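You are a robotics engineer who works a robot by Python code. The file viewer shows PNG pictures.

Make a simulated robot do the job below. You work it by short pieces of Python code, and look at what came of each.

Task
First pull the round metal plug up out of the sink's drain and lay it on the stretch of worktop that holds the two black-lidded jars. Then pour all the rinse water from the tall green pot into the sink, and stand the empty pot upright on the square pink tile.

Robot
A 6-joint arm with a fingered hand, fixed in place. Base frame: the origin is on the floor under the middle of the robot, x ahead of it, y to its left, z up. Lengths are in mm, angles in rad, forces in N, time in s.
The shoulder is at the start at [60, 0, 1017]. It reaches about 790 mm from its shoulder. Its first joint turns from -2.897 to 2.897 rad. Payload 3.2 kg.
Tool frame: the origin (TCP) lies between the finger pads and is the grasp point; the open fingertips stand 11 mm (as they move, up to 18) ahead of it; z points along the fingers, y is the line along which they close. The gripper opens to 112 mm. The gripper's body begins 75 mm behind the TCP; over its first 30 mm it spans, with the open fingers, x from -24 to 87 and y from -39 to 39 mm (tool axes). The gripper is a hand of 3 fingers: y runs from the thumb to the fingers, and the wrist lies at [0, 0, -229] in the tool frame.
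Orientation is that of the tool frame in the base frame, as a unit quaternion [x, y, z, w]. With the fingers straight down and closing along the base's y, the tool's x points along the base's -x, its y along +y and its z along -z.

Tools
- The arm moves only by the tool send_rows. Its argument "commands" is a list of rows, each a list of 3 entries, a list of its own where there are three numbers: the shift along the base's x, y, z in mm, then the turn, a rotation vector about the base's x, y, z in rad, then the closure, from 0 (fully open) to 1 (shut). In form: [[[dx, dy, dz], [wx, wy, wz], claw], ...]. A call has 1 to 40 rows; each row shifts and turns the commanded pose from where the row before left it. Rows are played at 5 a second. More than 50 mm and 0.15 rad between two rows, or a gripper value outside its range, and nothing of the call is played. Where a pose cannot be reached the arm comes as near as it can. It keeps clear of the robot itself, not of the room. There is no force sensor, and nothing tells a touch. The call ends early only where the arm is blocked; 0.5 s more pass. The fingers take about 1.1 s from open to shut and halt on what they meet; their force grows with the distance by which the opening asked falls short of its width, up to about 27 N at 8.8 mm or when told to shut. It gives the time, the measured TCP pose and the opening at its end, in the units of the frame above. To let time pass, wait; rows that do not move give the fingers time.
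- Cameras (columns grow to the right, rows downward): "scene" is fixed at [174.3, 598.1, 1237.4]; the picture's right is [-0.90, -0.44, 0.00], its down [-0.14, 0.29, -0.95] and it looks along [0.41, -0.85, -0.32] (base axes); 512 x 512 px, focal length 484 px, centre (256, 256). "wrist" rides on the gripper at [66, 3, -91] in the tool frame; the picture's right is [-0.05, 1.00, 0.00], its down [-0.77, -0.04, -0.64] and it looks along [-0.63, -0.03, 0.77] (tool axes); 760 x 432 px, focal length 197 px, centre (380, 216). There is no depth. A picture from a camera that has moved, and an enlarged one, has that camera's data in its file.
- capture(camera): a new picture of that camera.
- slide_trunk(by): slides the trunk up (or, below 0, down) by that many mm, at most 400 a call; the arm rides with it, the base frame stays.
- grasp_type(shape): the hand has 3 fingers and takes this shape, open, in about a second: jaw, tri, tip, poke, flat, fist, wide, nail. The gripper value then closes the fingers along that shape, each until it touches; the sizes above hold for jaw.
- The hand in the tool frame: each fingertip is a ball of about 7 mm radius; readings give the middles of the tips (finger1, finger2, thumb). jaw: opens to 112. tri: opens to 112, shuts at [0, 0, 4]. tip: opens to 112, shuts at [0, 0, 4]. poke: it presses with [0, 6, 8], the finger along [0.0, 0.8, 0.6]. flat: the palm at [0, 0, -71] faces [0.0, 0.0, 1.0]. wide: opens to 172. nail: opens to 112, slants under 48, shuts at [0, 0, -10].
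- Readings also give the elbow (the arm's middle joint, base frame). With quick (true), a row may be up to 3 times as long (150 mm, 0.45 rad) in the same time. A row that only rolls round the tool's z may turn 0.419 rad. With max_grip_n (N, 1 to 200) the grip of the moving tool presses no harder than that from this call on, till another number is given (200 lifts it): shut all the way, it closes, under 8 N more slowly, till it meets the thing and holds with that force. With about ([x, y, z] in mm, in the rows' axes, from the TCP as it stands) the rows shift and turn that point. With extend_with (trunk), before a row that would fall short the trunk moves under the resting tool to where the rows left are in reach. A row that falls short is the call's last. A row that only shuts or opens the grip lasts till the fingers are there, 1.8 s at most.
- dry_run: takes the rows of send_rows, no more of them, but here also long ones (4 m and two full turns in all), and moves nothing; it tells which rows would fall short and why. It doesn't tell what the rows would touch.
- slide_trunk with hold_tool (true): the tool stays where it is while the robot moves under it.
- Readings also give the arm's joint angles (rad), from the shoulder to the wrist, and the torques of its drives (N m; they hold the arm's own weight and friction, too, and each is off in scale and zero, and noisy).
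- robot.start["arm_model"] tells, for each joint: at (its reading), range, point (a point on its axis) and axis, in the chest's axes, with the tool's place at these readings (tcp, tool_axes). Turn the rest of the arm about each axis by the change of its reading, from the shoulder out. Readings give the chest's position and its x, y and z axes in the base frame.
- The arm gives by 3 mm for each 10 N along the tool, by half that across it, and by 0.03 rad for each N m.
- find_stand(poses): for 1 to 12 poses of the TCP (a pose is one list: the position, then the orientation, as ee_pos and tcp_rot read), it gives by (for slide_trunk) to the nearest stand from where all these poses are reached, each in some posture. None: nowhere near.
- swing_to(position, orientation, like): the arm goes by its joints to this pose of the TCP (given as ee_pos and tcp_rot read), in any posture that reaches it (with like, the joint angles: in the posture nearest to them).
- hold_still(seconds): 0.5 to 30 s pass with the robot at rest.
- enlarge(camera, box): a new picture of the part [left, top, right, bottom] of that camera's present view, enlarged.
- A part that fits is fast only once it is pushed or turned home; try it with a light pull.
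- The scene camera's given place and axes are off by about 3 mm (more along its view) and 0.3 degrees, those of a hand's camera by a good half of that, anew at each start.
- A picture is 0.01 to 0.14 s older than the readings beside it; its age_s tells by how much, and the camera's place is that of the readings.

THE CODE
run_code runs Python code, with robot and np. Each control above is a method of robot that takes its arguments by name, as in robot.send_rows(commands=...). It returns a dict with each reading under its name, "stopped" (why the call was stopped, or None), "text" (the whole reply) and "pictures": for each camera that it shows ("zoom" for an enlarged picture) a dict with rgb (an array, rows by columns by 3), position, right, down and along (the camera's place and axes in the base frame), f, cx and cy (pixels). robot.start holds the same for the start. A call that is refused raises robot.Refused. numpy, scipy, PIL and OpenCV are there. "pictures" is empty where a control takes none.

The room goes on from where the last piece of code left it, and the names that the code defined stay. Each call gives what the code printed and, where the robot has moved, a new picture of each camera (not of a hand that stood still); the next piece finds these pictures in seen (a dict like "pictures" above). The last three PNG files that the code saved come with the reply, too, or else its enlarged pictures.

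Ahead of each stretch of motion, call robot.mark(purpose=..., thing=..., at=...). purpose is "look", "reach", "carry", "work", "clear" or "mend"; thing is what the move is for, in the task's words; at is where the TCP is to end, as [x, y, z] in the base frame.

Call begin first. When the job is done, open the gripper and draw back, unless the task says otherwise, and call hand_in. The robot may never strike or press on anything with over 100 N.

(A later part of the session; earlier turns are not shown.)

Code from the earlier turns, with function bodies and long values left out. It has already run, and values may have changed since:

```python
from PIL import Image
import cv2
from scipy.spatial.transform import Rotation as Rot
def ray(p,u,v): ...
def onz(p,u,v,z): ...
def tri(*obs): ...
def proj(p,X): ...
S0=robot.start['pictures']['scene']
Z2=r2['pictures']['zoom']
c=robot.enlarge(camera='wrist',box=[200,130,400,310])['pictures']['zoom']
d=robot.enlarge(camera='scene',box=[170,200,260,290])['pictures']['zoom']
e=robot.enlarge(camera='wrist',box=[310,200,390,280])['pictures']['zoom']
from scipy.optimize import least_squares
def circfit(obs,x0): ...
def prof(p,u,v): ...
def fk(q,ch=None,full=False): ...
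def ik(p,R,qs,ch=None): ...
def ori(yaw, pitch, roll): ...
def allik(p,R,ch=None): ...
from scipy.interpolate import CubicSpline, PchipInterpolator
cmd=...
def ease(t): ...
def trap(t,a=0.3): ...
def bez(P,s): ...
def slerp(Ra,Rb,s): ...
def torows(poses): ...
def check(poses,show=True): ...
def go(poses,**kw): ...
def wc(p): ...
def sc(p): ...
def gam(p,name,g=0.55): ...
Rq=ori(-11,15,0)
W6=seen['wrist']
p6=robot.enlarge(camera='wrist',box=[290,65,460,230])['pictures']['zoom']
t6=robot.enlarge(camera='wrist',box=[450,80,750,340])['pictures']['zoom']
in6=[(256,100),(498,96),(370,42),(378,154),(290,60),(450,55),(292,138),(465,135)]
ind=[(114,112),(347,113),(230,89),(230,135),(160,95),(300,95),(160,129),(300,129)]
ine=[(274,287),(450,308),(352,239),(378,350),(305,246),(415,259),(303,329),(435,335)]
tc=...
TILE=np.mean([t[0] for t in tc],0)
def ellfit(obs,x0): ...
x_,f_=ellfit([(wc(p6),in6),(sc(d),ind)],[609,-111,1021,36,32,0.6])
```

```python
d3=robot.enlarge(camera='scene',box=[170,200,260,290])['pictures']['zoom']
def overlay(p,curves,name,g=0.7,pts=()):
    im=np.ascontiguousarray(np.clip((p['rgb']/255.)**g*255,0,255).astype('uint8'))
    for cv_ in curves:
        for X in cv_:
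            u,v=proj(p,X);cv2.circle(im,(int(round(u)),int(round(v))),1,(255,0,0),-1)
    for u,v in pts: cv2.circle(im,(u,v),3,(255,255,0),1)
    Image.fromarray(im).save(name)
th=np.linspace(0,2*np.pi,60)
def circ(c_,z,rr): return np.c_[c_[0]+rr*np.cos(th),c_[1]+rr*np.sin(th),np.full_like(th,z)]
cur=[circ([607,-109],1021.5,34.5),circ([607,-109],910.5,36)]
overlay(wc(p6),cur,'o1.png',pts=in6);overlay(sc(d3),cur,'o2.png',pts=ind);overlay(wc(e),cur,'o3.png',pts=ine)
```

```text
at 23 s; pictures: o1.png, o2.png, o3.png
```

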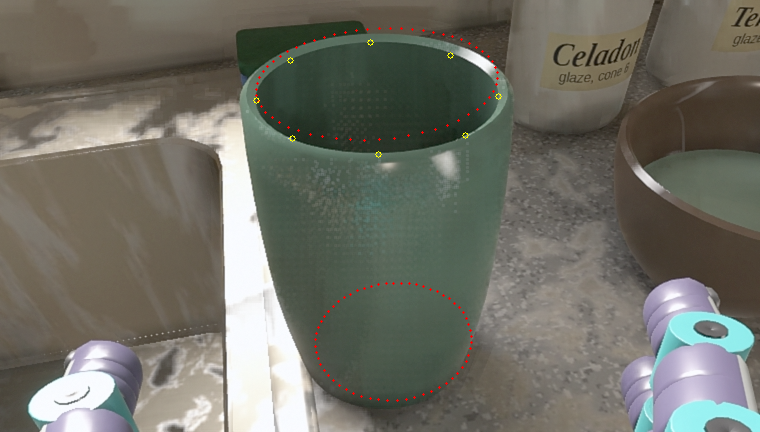

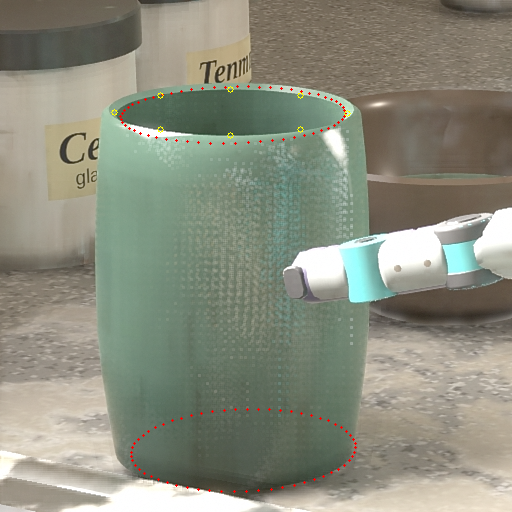

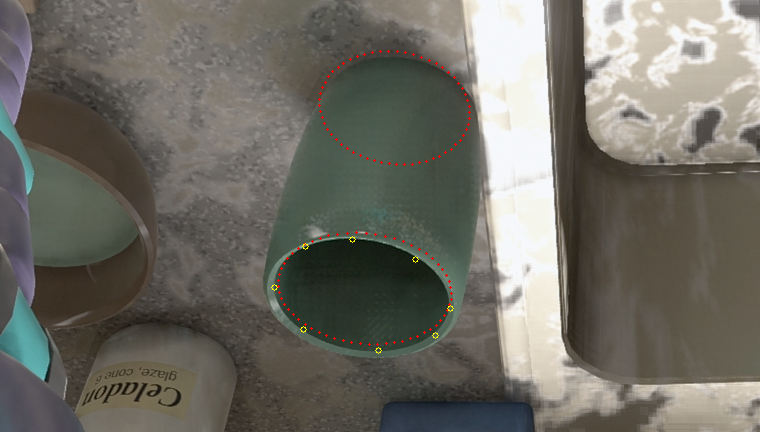

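```python
def tcfit(obs,x0):
    def res(x):
        n=np.array([x[4],x[5],1.]);n/=np.linalg.norm(n);c_=x[:3];r_=[]
        for p,pts in obs:
            for u,v in pts:
                o,dd=ray(p,u,v);q=o+dd*((c_-o)@n)/(dd@n);w=q-c_;rr=np.linalg.norm(w);w/=rr
                m_=np.cross(np.cross(n,w),dd);m_/=np.linalg.norm(m_);r_.append((rr-x[3])*abs(m_@w))
        return r_
    s=least_squares(res,x0,x_scale=[1,1,1,1,.02,.02]);return s.x.round(3).tolist(),np.round(s.fun,1)
in6=[(256,100),(498,96),(370,42),(378,154),(290,61),(450,54),(292,138),(465,136)]
for obs in ([(wc(p6),in6),(sc(d),ind),(wc(e),ine)],[(wc(p6),in6),(wc(e),ine)],[(wc(p6),in6),(sc(d),ind)],[(p6,in6),(d,ind),(e,ine)]):
    print(tcfit(obs,[607,-109,1021,35,0,0]))
# body axis from silhouettes at grasp height
def sil(p,uvL,uvR):
    o,d1=ray(p,*uvL);o,d2=ray(p,*uvR);m_=d1+d2;return o,m_/np.linalg.norm(m_),np.arccos(d1@d2)/2
for A_,B_ in [(((95,280),(370,280)),((266,250),(496,250))),(((96,200),(367,200)),((254,200),(503,200)))]:
    o1,m1,a1=sil(sc(d),*A_);o2,m2,a2=sil(wc(p6),*B_)
    t=np.linalg.solve(np.c_[m1[:2],-m2[:2]],(o2-o1)[:2]);print(o1+t[0]*m1,o2+t[1]*m2,t[0]*np.sin(a1),t[1]*np.sin(a2))
```

```text
([609.494, -110.586, 1020.128, 36.181, 0.029, -0.058], array([ 0.9, -0.8, -2.6,  4. , -3.4, -3.4,  3.5,  3. ,  0.4,  0.5,  1.8, -1.1,  1.5,  0.9, -2.3, -1.2, -0.1, -0.2, -2.1,  2. , -2. , -2.7,  1.8,  1.8]))
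([624.071, -113.179, 1010.344, 37.788, 0.009, -0.053], array([ 2.4, -0. ,  0.3,  1.3,  0.3, -0.3,  1.8,  0.8,  0.3, -1.7, -1.1, -0.4, -0.5, -2.3,  0.3, -0.5]))
([603.389, -108.458, 1021.026, 35.118, 0.017, -0.072], array([-0.8, -0.6, -1.2,  1.8, -2.6, -1.2,  1.5,  1.1,  3.1, -1.2,  2.5, -1.1,  2.3,  1.4, -1.1, -2.2]))
([607.58, -110.683, 1021.536, 36.172, 0.04, -0.049], array([ 2.6, -2.3, -2.9,  4.6, -2.7, -4.9,  4.5,  3. ,  0.9,  0.1,  1.8, -1.3,  1.8,  0.6, -2.8, -1.1,  1. , -1.7, -2.1,  2.3, -1.4, -3.6,  2.5,  1.3]))
[ 607.54 -106.93  968.01] [ 607.54 -106.93  959.75] 43.00772905482671 43.32129316905652
[ 607.3  -107.43  994.11] [ 607.3  -107.43  981.51] 41.98625197794462 42.59824879601491
at 23 s; pictures: none, as the robot has not moved
```

```python
POT=np.array([607.5,-107.3,972.0])
tgt=POT+1.5*Rq[:,2]
robot.mark(purpose='reach',thing='tall green pot',at=tgt.tolist())
N=8
P=[cmd['p'],tgt-50*Rq[:,2]+[0,0,2],tgt]
poses=[(bez(P,float(trap(i/N,0.35))),Rq,0.0) for i in range(1,N+1)]
r=go(poses,max_grip_n=200)
W7=seen['wrist']
```

```text
time: 24.7
ee_pos: [607.1, -107.2, 970.1]
tcp_rot: [0.79, -0.075, 0.606, 0.057]
finger_gap: 110.6
shape: jaw
fingertips: [[9.7, 63.0, 4.4], [-10.4, 62.1, 3.2], [0.1, -64.1, 2.9]]
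joint angles: [0.195, 0.571, 0.0, 2.096, 0.251, -0.972, 1.833]
joint torques: [0.09, -10.39, 0.75, -4.16, 0.06, -0.68, 0.0]
elbow: [244.1, -34.4, 1248.7]
joints allow a turn about the tool's z of: [1.047, -4.712]
trunk travel left (down, up): [-500.0, 90.0]
chest position: [-0.7, -0.3, 1016.9]
chest axes: [[1.0, 0.0, 0.0], [0.0, 1.0, -0.0001], [0.0, 0.0001, 1.0]]
err [-1.82  0.38 -1.51] [0.001, 0.0, 0.003]
at 25 s; pictures: scene, wrist
```

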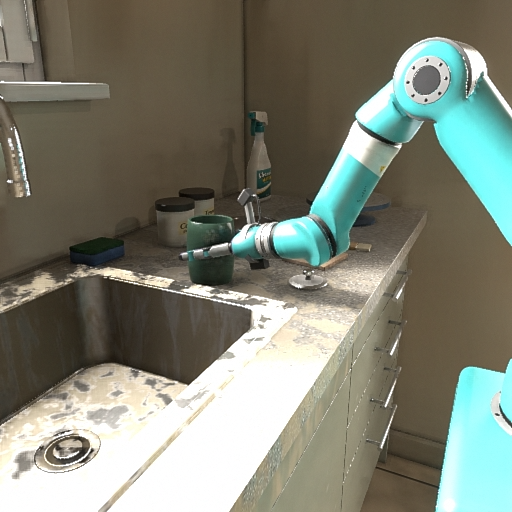

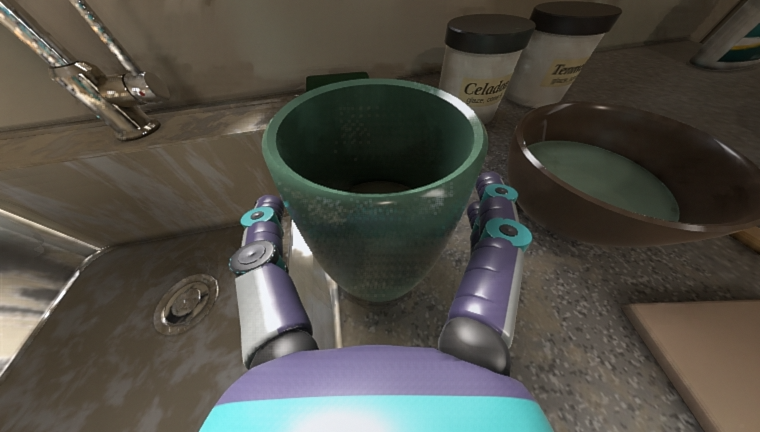

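```python
p7=robot.enlarge(camera='wrist',box=[230,60,530,310])['pictures']['zoom']
gam(p7,'p7.png',0.6)
in7=[(275,142),(475,144),(372,83),(375,193),(310,96),(440,99),(308,179),(445,178)]
print(tcfit([(wc(W7),in7),(wc(p6),in6)],[607,-109,1021,35,0,0]))
print(tcfit([(wc(W7),in7),(sc(d),ind)],[607,-109,1021,35,0,0]))
d4=robot.enlarge(camera='scene',box=[165,195,275,305])['pictures']['zoom']
Rm=Rot.from_quat(r['tcp_rot']).as_matrix();pm=np.array(r['ee_pos'])
overlay(sc(d4),[[pm+Rm@np.array(t) for t in r['fingertips']],circ([607.5,-107.3],970,43),[pm]],'d4.png',0.9)
```

```text
([447.794, -84.156, 1088.712, 0.0, 0.092, -0.042], array([-0.,  0.,  0.,  0.,  0.,  0., -0.,  0., -0., -0.,  0., -0.,  0.,  0., -0., -0.]))
([563.454, -102.923, 1025.762, 61.242, 0.046, -0.155], array([-2.2, -1.7,  0.8,  2.2, -4.6,  1.7,  2.8, -0.6,  3.9, -3.7,  4.1, -0.4,  3.6,  1.9,  0.6, -3.6]))
at 25 s; pictures: p7.png, d4.png
```

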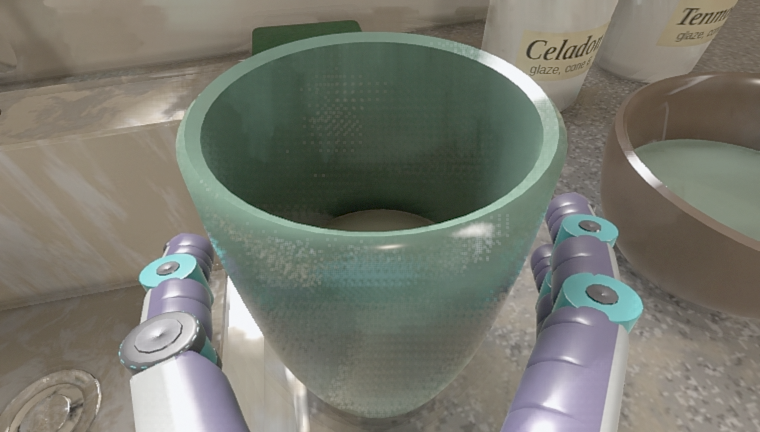

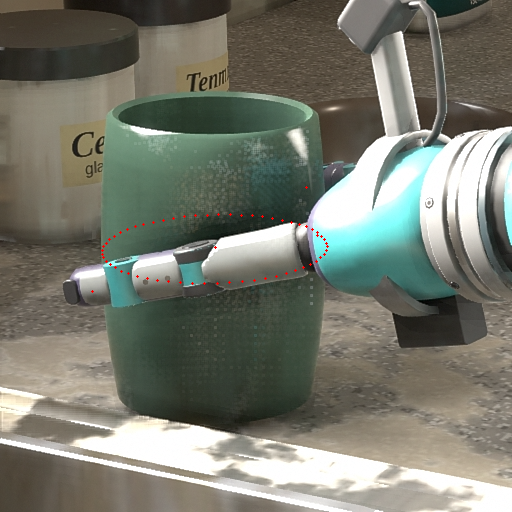

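```python
in7=[(201,140),(543,140),(370,42),(375,232),(260,64),(480,64),(255,205),(490,208)]
print(tcfit([(wc(p7),in7),(wc(p6),in6)],[607,-109,1021,35,0,0]))
print(tcfit([(wc(p7),in7),(sc(d),ind)],[607,-109,1021,35,0,0]))
print(tcfit([(p7,in7),(sc(d),ind)],[607,-109,1021,35,0,0]))
print('water far edge',[ (z,onz(wc(p7),380,209,z).round()) for z in (940,950,960,970)])
```

```text
([608.471, -109.676, 1016.852, 35.468, 0.001, -0.055], array([-0.2, -0. ,  0. ,  0. ,  0.2, -0.1, -0.2,  0.3,  0.3, -0. ,  0.2, -0. , -0.3, -0. ,  0.1, -0.2]))
([604.687, -108.97, 1021.113, 34.181, 0.026, -0.064], array([-1.6, -1. , -1.3,  1.5, -1.7, -1.6,  0.7,  1.4,  3.2, -0.7,  2.3, -0.6,  2.3,  1.1, -0.9, -1.3]))
([603.844, -106.888, 1021.841, 33.696, 0.029, -0.059], array([-1.6, -1.2, -1.3,  1.5, -1.5, -1.8,  0.6,  1.3,  3.2, -0.2,  2.1, -0.5,  2.3,  0.9, -0.9, -0.9]))
water far edge [(940, array([ 656., -118.,  940.])), (950, array([ 646., -116.,  950.])), (960, array([ 636., -114.,  960.])), (970, array([ 626., -113.,  970.]))]
at 25 s; pictures: none, as the robot has not moved
```

```python
r=go([(cmd['p'],cmd['R'],0.15),(cmd['p'],cmd['R'],1.0)])
p8=robot.enlarge(camera='wrist',box=[230,60,530,310])['pictures']['zoom'];gam(p8,'p8.png',0.6)
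d5=robot.enlarge(camera='scene',box=[165,195,275,305])['pictures']['zoom'];gam(d5,'d5.png',0.9)
```

```text
time: 26.8
ee_pos: [607.3, -107.2, 970.3]
tcp_rot: [0.79, -0.076, 0.605, 0.058]
finger_gap: 80.4
shape: jaw
fingertips: [[9.8, 45.8, 3.5], [-10.0, 46.3, 4.9], [0.6, -46.4, 4.0]]
joint angles: [0.195, 0.571, 0.0, 2.094, 0.251, -0.972, 1.833]
joint torques: [0.13, -9.78, 0.38, -3.81, 0.16, -0.4, -0.07]
elbow: [244.1, -34.4, 1248.7]
joints allow a turn about the tool's z of: [1.047, -4.712]
trunk travel left (down, up): [-500.0, 90.0]
chest position: [-0.6, -0.3, 1016.9]
chest axes: [[1.0, -0.0001, -0.0001], [0.0001, 1.0, -0.0002], [0.0001, 0.0002, 1.0]]
err [-1.62  0.38 -1.31] [0.001, 0.002, 0.0]
at 27 s; pictures: scene, wrist, p8.png, d5.png
```

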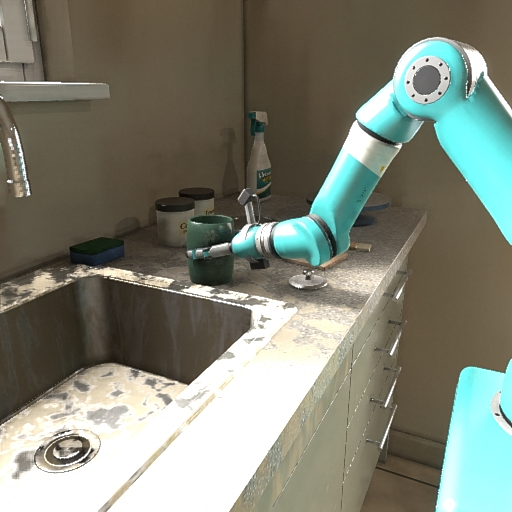

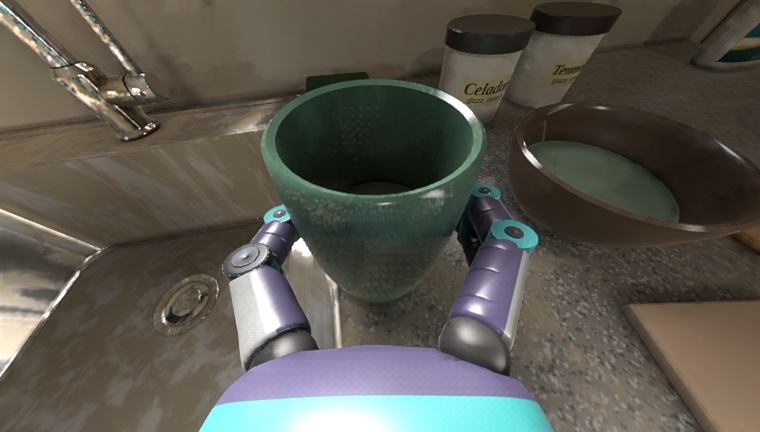

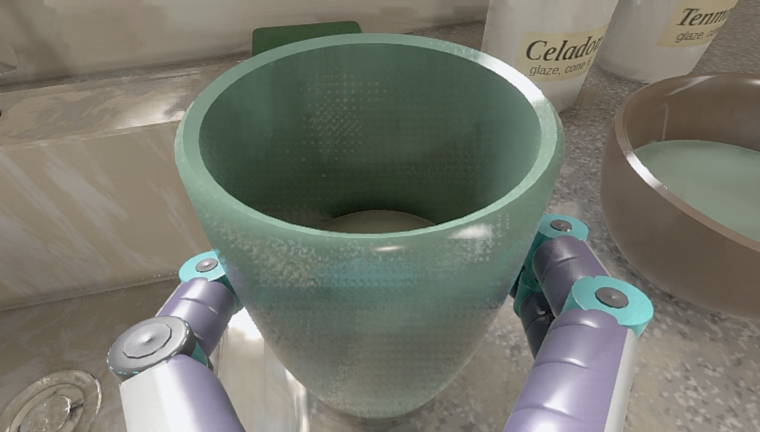

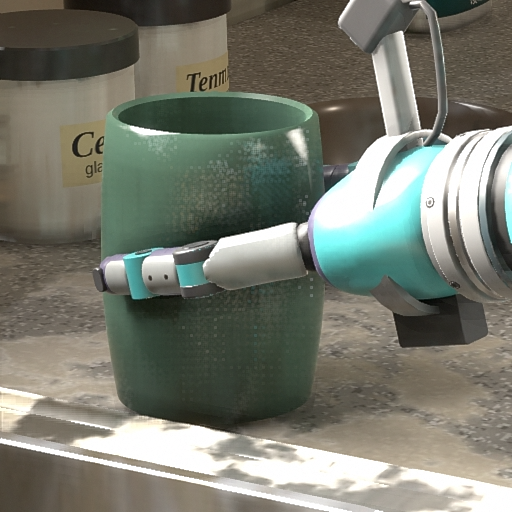

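```python
end=np.array([620,65,1000.]);Re=ori(3,15,-12)
robot.mark(purpose='carry',thing='tall green pot',at=end.tolist())
p0=cmd['p'].copy();R0=cmd['R']
N=14
P=[p0,p0+[0,0,55],[615,-30,1015],end]
poses=[]
for i in range(1,N+1):
    s=float(trap(i/N,0.35));s2=float(ease(np.clip((i-3)/(N-3),0,1)));s3=float(ease(np.clip((i-7)/(N-7),0,1)))
    poses.append((bez(P,s),ori(-11+14*s2,15,-12*s3),1.0))
print(robot.dry_run(commands=torows(poses))['text']);print([p[0].round().tolist() for p in poses])
r=go(poses)
p9=robot.enlarge(camera='wrist',box=[230,60,530,310])['pictures']['zoom'];gam(p9,'p9.png',0.6)
u,v=proj(S0,end)
d6=robot.enlarge(camera='scene',box=[int(u-70),int(v-75),int(u+80),int(v+75)])['pictures']['zoom'];gam(d6,'d6.png',0.9)
```

```text
every row is in reach
fingertips at the last pose, as now bent (base frame): [[631.0, 23.0, 1018.0], [627.0, 18.0, 999.0], [619.0, 110.0, 990.0]]
[[609.0, -108.0, 973.0], [609.0, -107.0, 979.0], [609.0, -105.0, 986.0], [609.0, -100.0, 995.0], [610.0, -91.0, 1004.0], [611.0, -76.0, 1009.0], [613.0, -57.0, 1012.0], [614.0, -35.0, 1012.0], [616.0, -9.0, 1010.0], [617.0, 16.0, 1007.0], [618.0, 37.0, 1004.0], [619.0, 52.0, 1002.0], [620.0, 62.0, 1001.0], [620.0, 65.0, 1000.0]]
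time: 30.1
ee_pos: [620.6, 66.4, 1000.3]
tcp_rot: [0.786, 0.106, 0.607, 0.048]
finger_gap: 76.1
shape: jaw
fingertips: [[9.8, 45.8, 3.5], [-10.0, 46.3, 4.9], [-0.4, -45.1, 4.4]]
joint angles: [-0.154, 0.501, 0.0, 2.061, 0.367, -0.855, 1.503]
joint torques: [0.65, -13.48, 0.36, -6.54, -0.21, -1.8, -0.03]
elbow: [230.6, 27.2, 1260.5]
joints allow a turn about the tool's z of: [1.396, -4.538]
trunk travel left (down, up): [-500.0, 90.0]
chest position: [-0.3, -0.3, 1016.9]
chest axes: [[1.0, 0.0, -0.0005], [0.0, 1.0, -0.0001], [0.0005, 0.0001, 1.0]]
err [0.6 1.4 0.3] [-0.003, -0.001, 0.004]
at 30 s; pictures: scene, wrist, p9.png, d6.png
```

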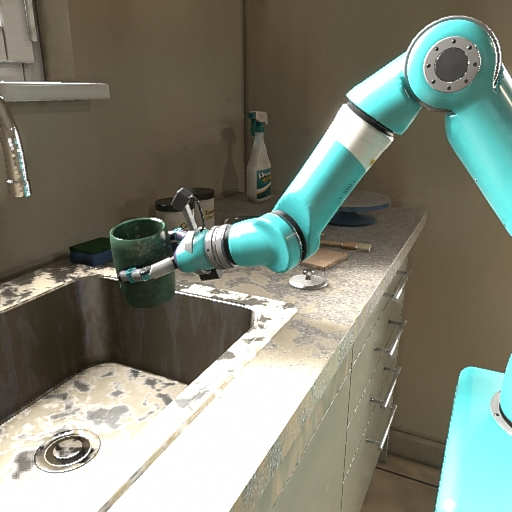

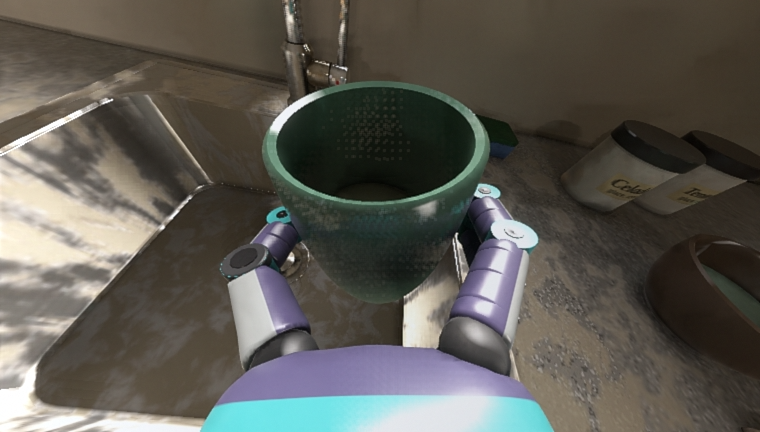

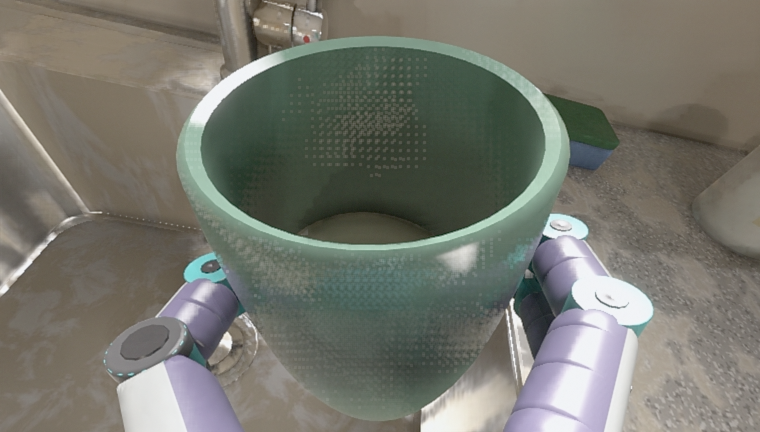

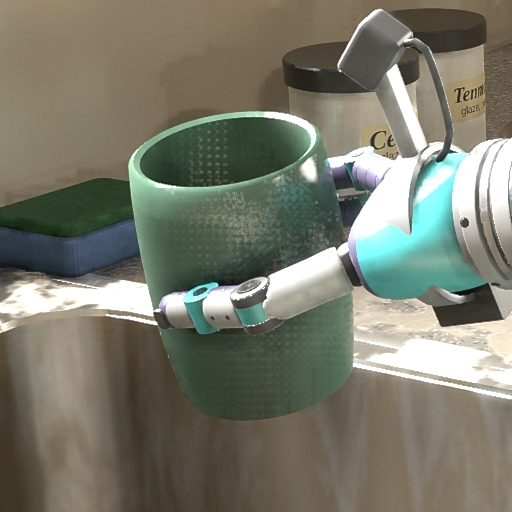

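```python
inc=np.array([2.5,5,7,7.5,7.5,6.5,5,4]+[3.6]*13+[4.5,5.5,6,6,5,3,1.2])
phi=12+np.cumsum(inc);print(phi)
p0=cmd['p'].copy();end=np.array([628,100,985.])
poses=[]
for ph in phi:
    s=(ph-12)/(phi[-1]-12)
    poses.append((p0+(end-p0)*s,ori(3,15-5*s,-ph),1.0))
check(poses,show=False)
robot.mark(purpose='work',thing='rinse water in the tall green pot',at=end.tolist())
r=go(poses)
u,v=proj(S0,end)
d7=robot.enlarge(camera='scene',box=[0,200,300,500])['pictures']['zoom'];gam(d7,'d7.png',0.8)
p10=robot.enlarge(camera='wrist',box=[200,40,560,310])['pictures']['zoom'];gam(p10,'p10.png',0.6)
```

```text
[ 14.5  19.5  26.5  34.   41.5  48.   53.   57.   60.6  64.2  67.8  71.4  75.   78.6  82.2  85.8  89.4  93.   96.6 100.2 103.8 108.3 113.8 119.8 125.8 130.8
 133.8 135. ]
every row is in reach
fingertips at the last pose, as now bent (base frame): [[634.0, 139.0, 1009.0], [638.0, 125.0, 1024.0], [628.0, 68.0, 954.0]]
time: 36.2
ee_pos: [627.5, 99.5, 985.9]
tcp_rot: [0.273, 0.717, 0.261, 0.586]
finger_gap: 73.9
shape: jaw
fingertips: [[9.9, 43.3, 3.7], [-9.7, 44.8, 4.0], [0.3, -45.5, 3.3]]
joint angles: [-0.25, 0.616, 0.0, 2.023, 0.532, -1.054, -0.627]
joint torques: [-0.19, -14.03, 0.57, -5.2, -0.14, -1.38, -0.07]
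elbow: [251.8, 47.5, 1238.1]
joints allow a turn about the tool's z of: [3.491, -2.269]
trunk travel left (down, up): [-500.0, 90.0]
chest position: [-0.4, -0.3, 1016.9]
chest axes: [[1.0, 0.0, -0.0004], [0.0, 1.0, -0.0001], [0.0004, 0.0001, 1.0]]
err [-0.5 -0.5  0.9] [-0.003, 0.003, 0.003]
at 36 s; pictures: scene, wrist, d7.png, p10.png
```

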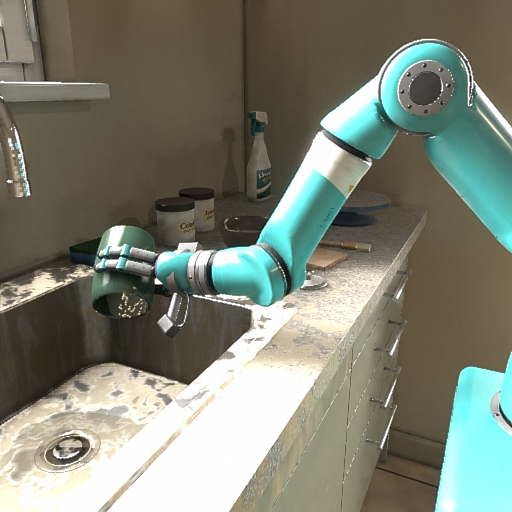

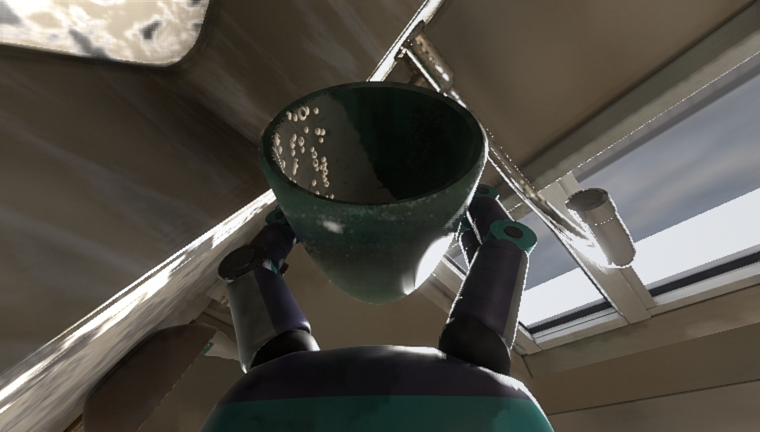

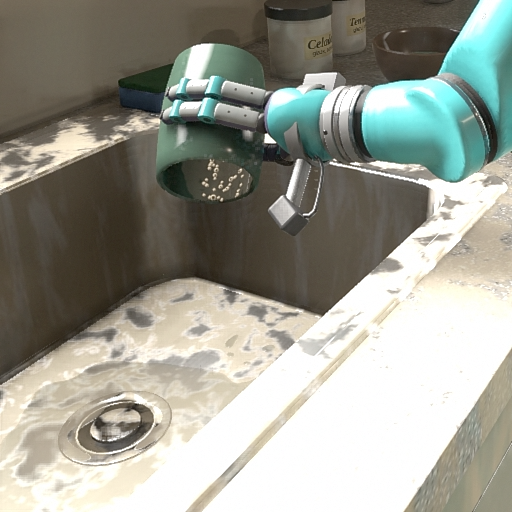

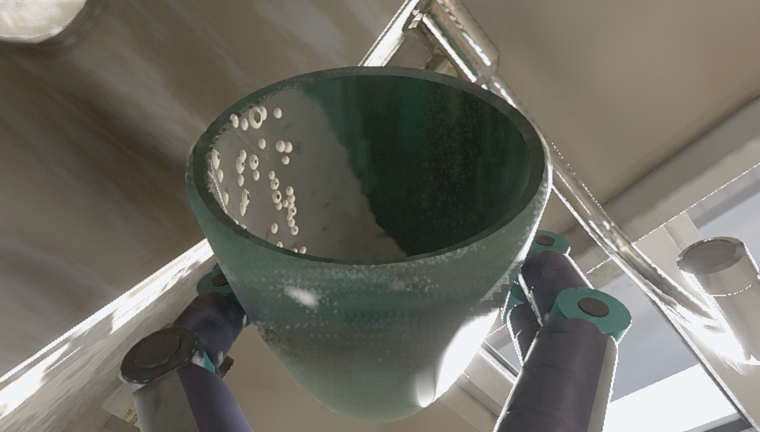

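```python
r=robot.hold_still(seconds=3);print(r['text'])
d8=robot.enlarge(camera='scene',box=[75,215,195,335])['pictures']['zoom'];gam(d8,'d8.png',0.6)
p11=robot.enlarge(camera='wrist',box=[200,40,560,310])['pictures']['zoom'];gam(p11,'p11.png',0.6)
```

```text
time: 39.2
ee_pos: [627.3, 99.6, 985.8]
tcp_rot: [0.274, 0.716, 0.262, 0.586]
finger_gap: 73.9
shape: jaw
fingertips: [[9.9, 43.3, 3.7], [-9.7, 44.8, 4.0], [0.3, -45.5, 3.3]]
joint angles: [-0.25, 0.616, 0.0, 2.023, 0.532, -1.054, -0.625]
joint torques: [0.23, -13.81, 0.45, -5.66, -0.17, -1.54, -0.02]
elbow: [251.8, 47.5, 1238.1]
trunk travel left (down, up): [-500.0, 90.0]
chest position: [-0.4, -0.3, 1016.9]
chest axes: [[1.0, 0.0, -0.0004], [0.0, 1.0, -0.0001], [0.0004, 0.0001, 1.0]]
at 39 s; pictures: scene, wrist, d8.png, p11.png
```

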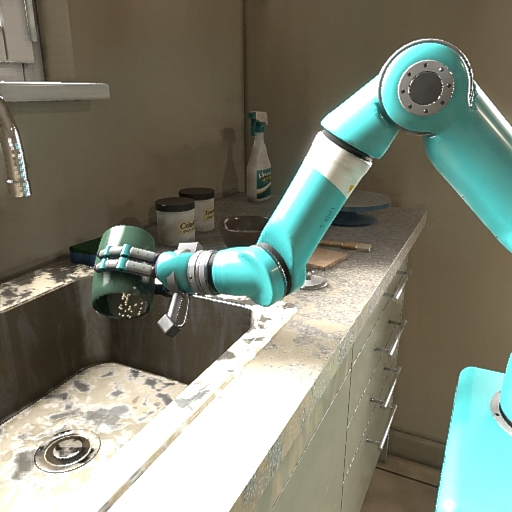

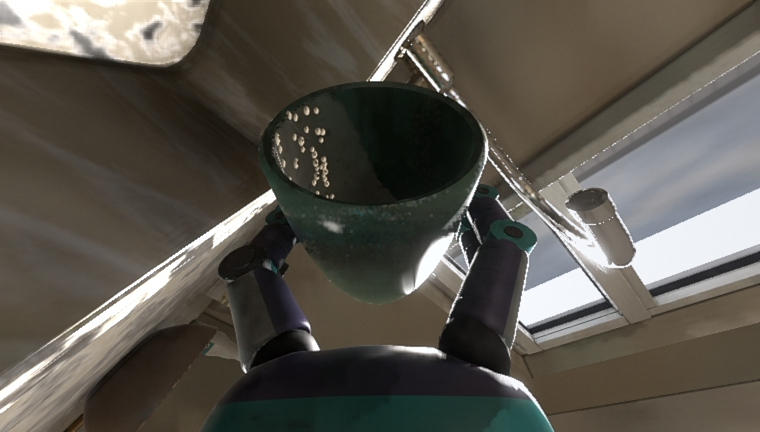

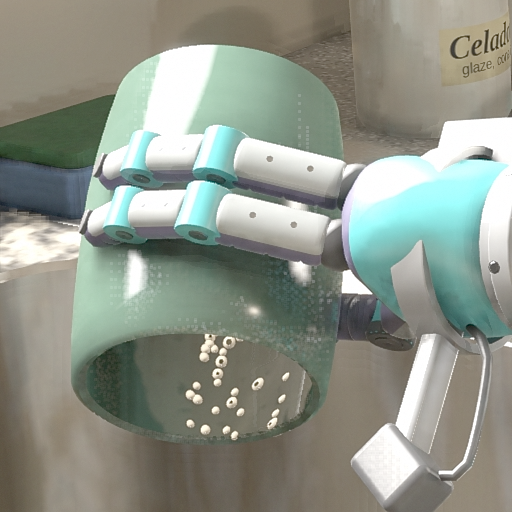

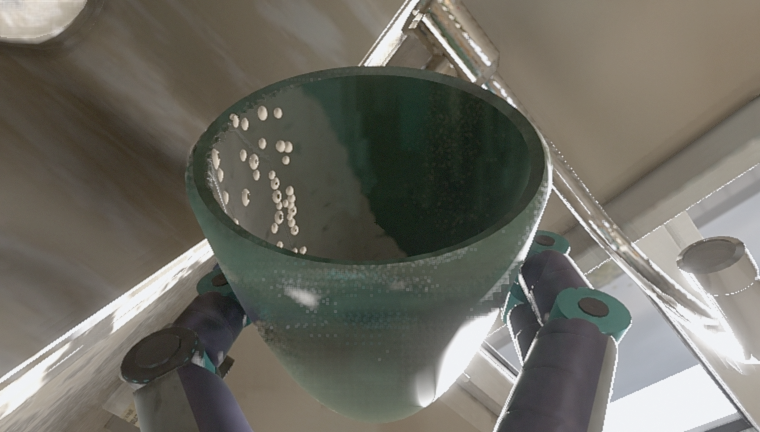

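```python
def rimfit(p,pts,Rm,pm,rad=35.47):
    def res(x):
        c_=pm+Rm@x[:3];n=Rm@np.array([1,x[3],x[4]]);n/=np.linalg.norm(n);r_=[]
        for u,v in pts:
            o,dd=ray(p,u,v);q=o+dd*((c_-o)@n)/(dd@n);w=q-c_;rr=np.linalg.norm(w);w/=rr
            m_=np.cross(np.cross(n,w),dd);m_/=np.linalg.norm(m_);r_.append((rr-rad)*abs(m_@w))
        return r_
    s=least_squares(res,[45,2,-12,0.05,-0.27],x_scale=[1,1,1,.02,.02]);x=s.x
    return x,np.degrees(np.arctan(x[3:])),np.round(s.fun,1)
def snap(p,pts,half=6):
    im=cv2.GaussianBlur(p['rgb'].astype(np.float32).sum(2),(0,0),1.0);from scipy.ndimage import map_coordinates as mc
    el=cv2.fitEllipse(np.array(pts,np.float32));(cx,cy),(A_,B_),an=el;an=np.radians(an);out=[]
    for t in np.linspace(0,2*np.pi,48,endpoint=False):
        q=np.array([A_/2*np.cos(t),B_/2*np.sin(t)]);n=np.array([np.cos(t)/A_,np.sin(t)/B_]);M=np.array([[np.cos(an),-np.sin(an)],[np.sin(an),np.cos(an)]])
        q=M@q+[cx,cy];n=M@n;n/=np.linalg.norm(n);ss=np.arange(-half,half+.01,.25)
        val=mc(im,[q[1]+ss*n[1],q[0]+ss*n[0]],order=1);gk=np.gradient(val);out.append(q+n*ss[gk.argmax()])
    return np.array(out)
Rm7=Rot.from_quat([0.79,-0.075,0.606,0.057]).as_matrix();pm7=np.array([607.1,-107.2,970.1])
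print('before closing',rimfit(wc(p7),snap(p7,in7),Rm7,pm7)[:2])
in9=[(202,146),(546,146),(370,47),(378,244),(260,72),(480,68),(255,214),(495,216)]
Rm9=Rot.from_quat([0.786,0.106,0.607,0.048]).as_matrix();pm9=np.array([620.6,66.4,1000.3])
print('carried',rimfit(wc(p9),snap(p9,in9),Rm9,pm9)[:2])
in11=[(207,166),(531,166),(370,75),(378,258),(260,100),(475,95),(255,230),(490,228)]
Rm=Rot.from_quat(r['tcp_rot']).as_matrix();pm=np.array(r['ee_pos'])
print('now',rimfit(wc(p11),in11,Rm,pm))
overlay(p11,[],'o1.png',0.45,pts=in11)
```

```text
before closing (array([ 45.71,   1.97, -10.28,   0.05,  -0.26]), array([  2.61, -14.5 ]))
carried (array([ 43.12,   3.21, -14.51,   0.04,  -0.27]), array([  2.38, -14.84]))
now (array([ 46.49,   1.68, -14.12,   0.05,  -0.25]), array([  2.93, -14.26]), array([ 0.2, -0.2, -0.1,  0.1, -0.1,  0.2, -0.2,  0.1]))
at 39 s; pictures: o1.png
```

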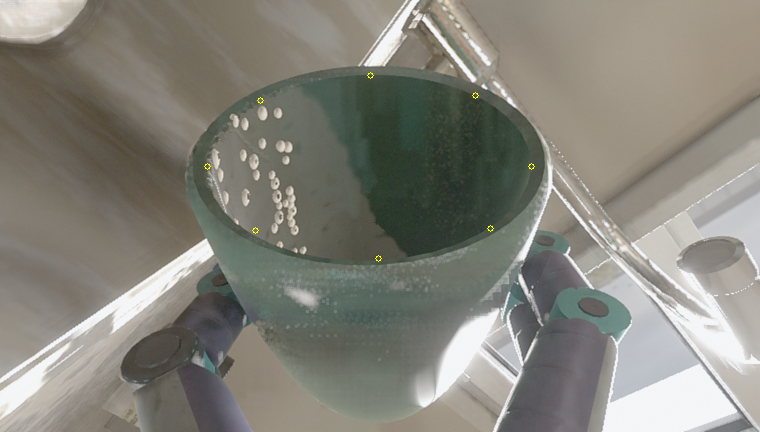

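```python
TILE=np.array([476.0,-294.0,917.7])
Rt=ori(-35,14.6,-2.8)
base_t=np.array([-60,-3,13.5])
off=Rt@base_t;print(off)
tgt=np.array([TILE[0]-off[0],TILE[1]-off[1],975.5]);hover=tgt+[0,0,22]
p0=cmd['p'].copy()
N=32
tk=[0,9,15,20,25,N]
K=np.array([p0,[624,85,1005],[603,20,1035],[538,-125,1050],[492,-255,1040],hover])
sp=CubicSpline(tk,K,bc_type='clamped')
poses=[]
for i in range(1,N+1):
    s=float(trap(i/20,0.17));pp=sp(i)
    sy=np.clip((p0[1]-pp[1])/(p0[1]-hover[1]),0,1)
    poses.append((pp,ori(3-38*sy,10+4.6*s,-135+132.2*s),1.0))
check(poses)
print([(round(float(np.linalg.norm(p[0][:2]-[608,-265]))),round(float(p[0][2]-58))) for p in poses[18:]])
```

```text
[ -1.67   1.25 -61.54]
[628. 100. 985.] d 0 w 0.020 g 1.00 [-0.25  0.62  0.    2.02  0.54 -1.06 -0.6 ] dq 0.03 e 0.0000
[628. 100. 986.] d 1 w 0.061 g 1.00 [-0.25  0.62  0.    2.02  0.54 -1.05 -0.54] dq 0.06 e 0.0000
[627.  99. 987.] d 1 w 0.102 g 1.00 [-0.25  0.61  0.    2.02  0.53 -1.04 -0.45] dq 0.10 e 0.0000
[627.  98. 989.] d 2 w 0.136 g 1.00 [-0.25  0.6   0.    2.02  0.53 -1.03 -0.32] dq 0.13 e 0.0000
[626.  97. 991.] d 3 w 0.140 g 1.00 [-0.25  0.59  0.    2.02  0.53 -1.01 -0.19] dq 0.13 e 0.0000
[626.  95. 994.] d 3 w 0.140 g 1.00 [-0.24  0.58  0.    2.03  0.53 -1.   -0.06] dq 0.13 e 0.0000
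[625.  92. 997.] d 4 w 0.140 g 1.00 [-0.24  0.57  0.    2.03  0.53 -0.98  0.07] dq 0.13 e 0.0000
[ 625.   89. 1001.] d 5 w 0.140 g 1.00 [-0.23  0.55  0.    2.03  0.52 -0.96  0.2 ] dq 0.13 e 0.0000
[ 624.   85. 1005.] d 6 w 0.141 g 1.00 [-0.23  0.54  0.    2.03  0.52 -0.94  0.33] dq 0.13 e 0.0000
[ 623.   80. 1010.] d 7 w 0.141 g 1.00 [-0.22  0.52  0.    2.04  0.52 -0.91  0.45] dq 0.13 e 0.0000
[ 622.   74. 1015.] d 8 w 0.142 g 1.00 [-0.21  0.5   0.    2.04  0.52 -0.89  0.58] dq 0.13 e 0.0000
[ 620.   65. 1020.] d 10 w 0.143 g 1.00 [-0.2   0.48  0.    2.05  0.52 -0.87  0.7 ] dq 0.13 e 0.0000
[ 616.   54. 1025.] d 13 w 0.145 g 1.00 [-0.18  0.45  0.    2.06  0.52 -0.85  0.83] dq 0.13 e 0.0000
[ 611.   39. 1030.] d 17 w 0.147 g 1.00 [-0.15  0.42  0.    2.09  0.52 -0.84  0.96] dq 0.13 e 0.0000
[ 603.   20. 1035.] d 21 w 0.150 g 1.00 [-0.12  0.38  0.    2.12  0.52 -0.83  1.1 ] dq 0.14 e 0.0000
[ 592.   -4. 1039.] d 26 w 0.154 g 1.00 [-0.08  0.34  0.    2.16  0.51 -0.82  1.24] dq 0.14 e 0.0000
[ 580.  -31. 1043.] d 31 w 0.154 g 1.00 [-0.02  0.3   0.    2.21  0.5  -0.82  1.38] dq 0.14 e 0.0000
[ 566.  -62. 1046.] d 33 w 0.125 g 1.00 [ 0.05  0.26  0.    2.25  0.48 -0.82  1.49] dq 0.11 e 0.0000
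[ 552.  -93. 1048.] d 35 w 0.091 g 1.00 [ 0.12  0.23  0.    2.29  0.44 -0.81  1.57] dq 0.08 e 0.0000
[ 538. -125. 1050.] d 35 w 0.062 g 1.00 [ 0.2   0.21  0.    2.31  0.4  -0.81  1.62] dq 0.08 e 0.0000
[ 526. -156. 1051.] d 33 w 0.052 g 1.00 [ 0.28  0.2   0.    2.32  0.36 -0.81  1.64] dq 0.08 e 0.0000
[ 515. -185. 1050.] d 31 w 0.049 g 1.00 [ 0.35  0.2   0.    2.32  0.32 -0.81  1.67] dq 0.07 e 0.0000
[ 506. -212. 1048.] d 28 w 0.045 g 1.00 [ 0.42  0.21  0.    2.32  0.29 -0.81  1.69] dq 0.07 e 0.0000
[ 498. -236. 1045.] d 25 w 0.039 g 1.00 [ 0.48  0.23  0.    2.31  0.27 -0.82  1.71] dq 0.06 e 0.0000
[ 492. -255. 1040.] d 21 w 0.033 g 1.00 [ 0.52  0.25  0.    2.3   0.25 -0.84  1.72] dq 0.05 e 0.0000
[ 487. -270. 1033.] d 17 w 0.025 g 1.00 [ 0.56  0.28  0.    2.29  0.24 -0.86  1.74] dq 0.03 e 0.0000
[ 483. -280. 1026.] d 14 w 0.018 g 1.00 [ 0.58  0.31  0.    2.29  0.24 -0.9   1.75] dq 0.03 e 0.0000
[ 481. -288. 1018.] d 11 w 0.012 g 1.00 [ 0.6   0.34  0.    2.29  0.25 -0.93  1.77] dq 0.03 e 0.0000
[ 479. -292. 1010.] d 9 w 0.007 g 1.00 [ 0.61  0.36  0.    2.29  0.25 -0.96  1.78] dq 0.03 e 0.0000
[ 478. -294. 1004.] d 7 w 0.004 g 1.00 [ 0.61  0.38  0.    2.29  0.26 -0.99  1.79] dq 0.03 e 0.0000
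[ 478. -295.  999.] d 5 w 0.001 g 1.00 [ 0.62  0.4   0.    2.29  0.26 -1.01  1.79] dq 0.02 e 0.0000
[ 478. -295.  998.] d 2 w 0.000 g 1.00 [ 0.62  0.4   0.    2.29  0.26 -1.01  1.8 ] dq 0.01 e 0.0000
every row is in reach
fingertips at the last pose, as now bent (base frame): [[459.0, -335.0, 1009.0], [453.0, -334.0, 989.0], [506.0, -260.0, 995.0]]
[(181, 990), (157, 992), (137, 993), (122, 992), (115, 990), (114, 987), (116, 982), (121, 975), (125, 968), (129, 960), (132, 952), (133, 946), (134, 941), (134, 940)]
at 39 s; pictures: scene, wrist
```

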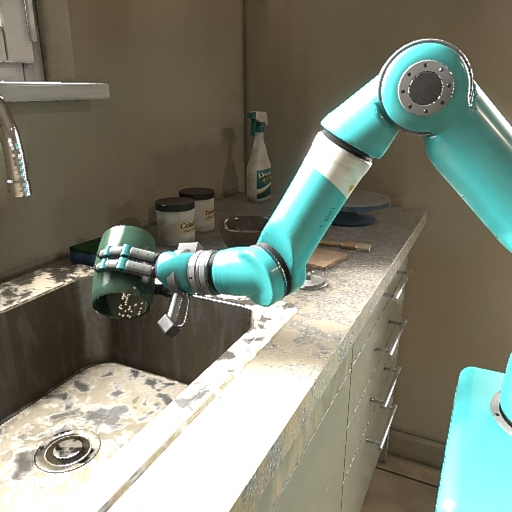

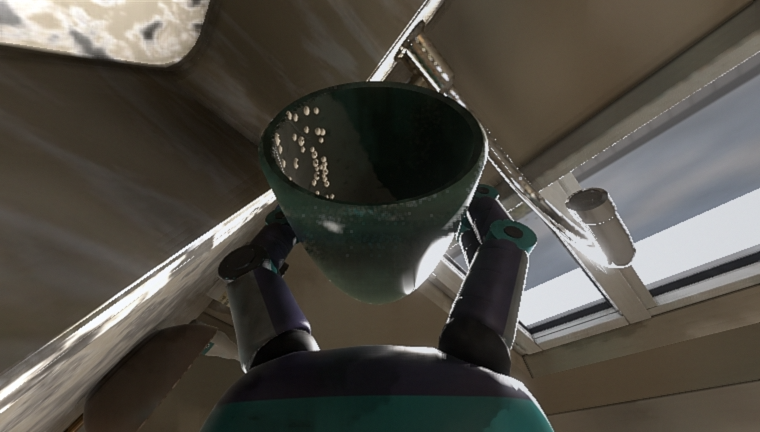

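```python
N=33
sp=CubicSpline([0,10,16,21,26,N],K,bc_type='clamped')
poses=[]
for i in range(1,N+1):
    s=float(trap(i/21,0.16));pp=sp(i)
    sy=np.clip((p0[1]-pp[1])/(p0[1]-hover[1]),0,1)
    poses.append((pp,ori(3-38*sy,10+4.6*s,-135+132.2*s),1.0))
print(max(np.linalg.norm(x[1]) for x in torows(poses)))
robot.mark(purpose='carry',thing='tall green pot',at=tgt.tolist())
r=go(poses)
d9=robot.enlarge(camera='scene',box=[260,170,370,280])['pictures']['zoom'];gam(d9,'d9.png',0.8)
p12=robot.enlarge(camera='wrist',box=[200,60,560,380])['pictures']['zoom'];gam(p12,'p12.png',0.6)
```

```text
0.1466629497213604
time: 46.0
ee_pos: [476.9, -296.9, 996.9]
tcp_rot: [0.761, -0.218, 0.579, 0.199]
finger_gap: 73.2
shape: jaw
fingertips: [[9.9, 43.3, 3.7], [-9.7, 44.8, 4.0], [0.6, -44.5, 3.1]]
joint angles: [0.627, 0.403, 0.0, 2.295, 0.253, -1.023, 1.801]
joint torques: [-0.1, -11.26, 0.43, -5.5, 0.04, -1.48, -0.04]
elbow: [181.5, -85.3, 1277.3]
joints allow a turn about the tool's z of: [1.222, -4.712]
trunk travel left (down, up): [-500.0, 90.0]
chest position: [-0.4, -0.5, 1016.9]
chest axes: [[1.0, 0.0, -0.0003], [0.0, 1.0, 0.0002], [0.0003, -0.0002, 1.0]]
err [-0.77 -1.65 -0.6 ] [-0.003, 0.001, 0.002]
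at 46 s; pictures: scene, wrist, d9.png, p12.png
```

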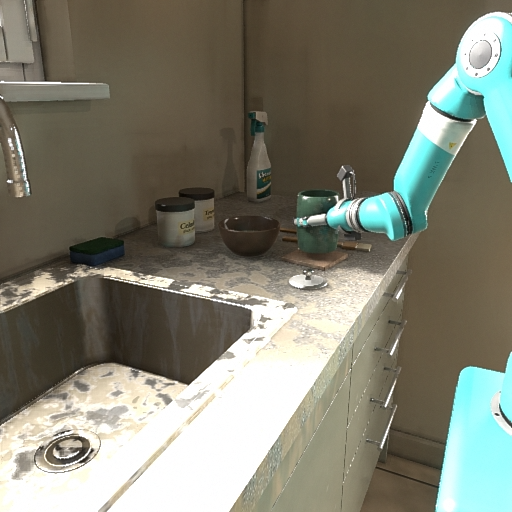

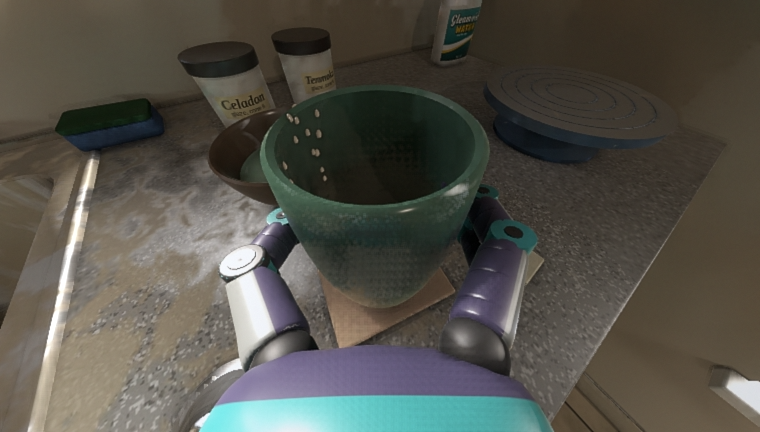

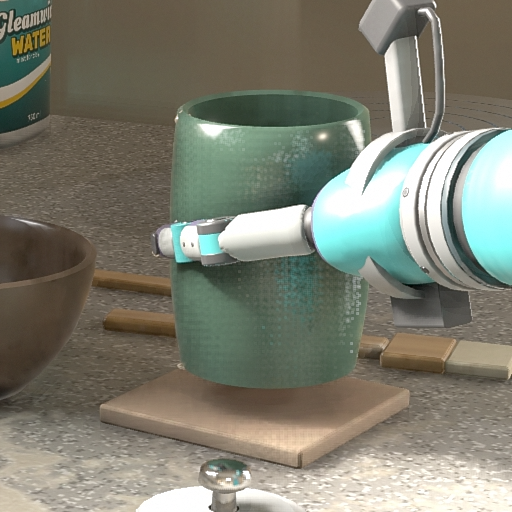

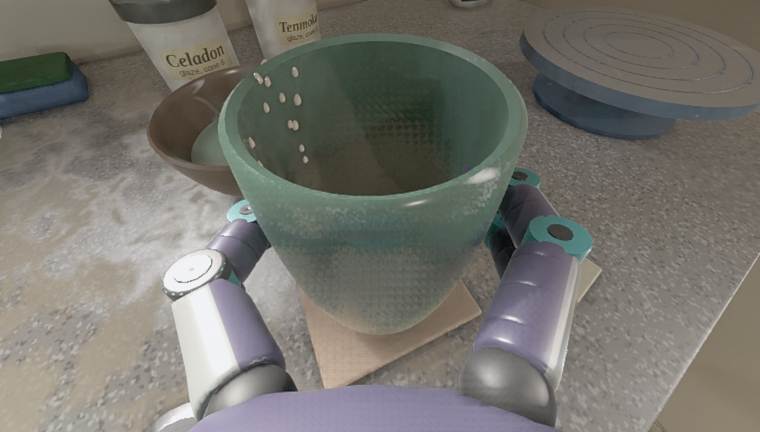

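```python
Rm=Rot.from_quat(r['tcp_rot']).as_matrix();pm=np.array(r['ee_pos'])
in12=[(240,115),(511,117),(375,42),(378,196),(285,62),(465,62),(278,172),(475,174)]
x_,an,f_=rimfit(wc(p12),snap(p12,in12,4),Rm,pm);print(x_,an,np.abs(f_).max())
n=Rm@np.array([1,x_[3],x_[4]]);n/=np.linalg.norm(n);top=pm+Rm@x_[:3];print('axis',n.round(3).tolist(),'top',top,'base',top-105*n)
print('tile corners wrist',[onz(wc(p12),*w,z).round(1) for z in (913,917.7) for w in [(326,389),(481,311)]])
print('tile corners scene',[onz(sc(d9),*w,917.7).round(1) for w in [(300,452),(409,391),(100,408)]])
C=np.array([476,-294.])
for uv in [(176,120),(370,120),(170,220),(171,290),(367,300),(182,365),(356,365)]: print(uv,prof(sc(d9),*uv))
print('base front',[onz(sc(d9),268,388,z).round(1) for z in (936,939,942)])
```

```text
[ 43.5    1.84 -15.86   0.04  -0.25] [  2.26 -14.18] 1.5
axis [0.013, 0.006, 1.0] top [ 473.54 -294.02 1043.02] base [ 472.21 -294.65  938.03]
tile corners wrist [array([ 438.1, -237. ,  913. ]), array([ 418.7, -335.3,  913. ]), array([ 437.5, -237.6,  917.7]), array([ 418.7, -333.1,  917.7])]
tile corners scene [array([ 436.8, -238.9,  917.7]), array([ 418.2, -335.1,  917.7]), array([ 532.3, -254.1,  917.7])]
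(176, 120) (37.5, 1041.2)
(370, 120) (43.2, 1043.4)
(170, 220) (38.9, 997.8)
(171, 290) (37.6, 966.6)
(367, 300) (46.2, 965.5)
(182, 365) (31.9, 932.6)
(356, 365) (43.2, 936.0)
base front [array([ 458.5, -259.5,  936. ]), array([ 455.7, -250.9,  939. ]), array([ 452.8, -242.3,  942. ])]
at 46 s; pictures: none, as the robot has not moved
```

```python
p0=cmd['p'].copy();dl=np.array([4.0,1.5,-21.0])
robot.mark(purpose='carry',thing='tall green pot',at=(p0+dl).tolist())
poses=[(p0+dl*[min(1,s*1.5),min(1,s*1.5),s],cmd['R'],1.0) for s in (0.12,0.36,0.62,0.82,0.94,1.0)]
r=go(poses)
d10=robot.enlarge(camera='scene',box=[270,180,365,275])['pictures']['zoom'];gam(d10,'d10.png',0.8)
p13=robot.enlarge(camera='wrist',box=[200,60,560,380])['pictures']['zoom'];gam(p13,'p13.png',0.6)
```

```text
time: 47.4
ee_pos: [480.6, -294.7, 979.2]
tcp_rot: [0.759, -0.218, 0.581, 0.197]
finger_gap: 73.2
shape: jaw
fingertips: [[10.8, 43.8, 3.4], [-9.7, 45.8, 3.7], [0.6, -44.5, 3.1]]
joint angles: [0.613, 0.468, 0.0, 2.293, 0.295, -1.103, 1.824]
joint torques: [0.05, -5.97, 0.56, -1.29, -0.27, 0.28, -0.24]
elbow: [194.0, -99.1, 1267.5]
joints allow a turn about the tool's z of: [1.047, -4.712]
trunk travel left (down, up): [-500.0, 90.0]
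chest position: [-1.1, -0.3, 1017.1]
chest axes: [[1.0, -0.0001, 0.0005], [0.0001, 1.0, -0.0001], [-0.0005, 0.0001, 1.0]]
err [-1.07 -0.95  2.7 ] [-0.002, -0.005, 0.004]
at 47 s; pictures: scene, wrist, d10.png, p13.png
```

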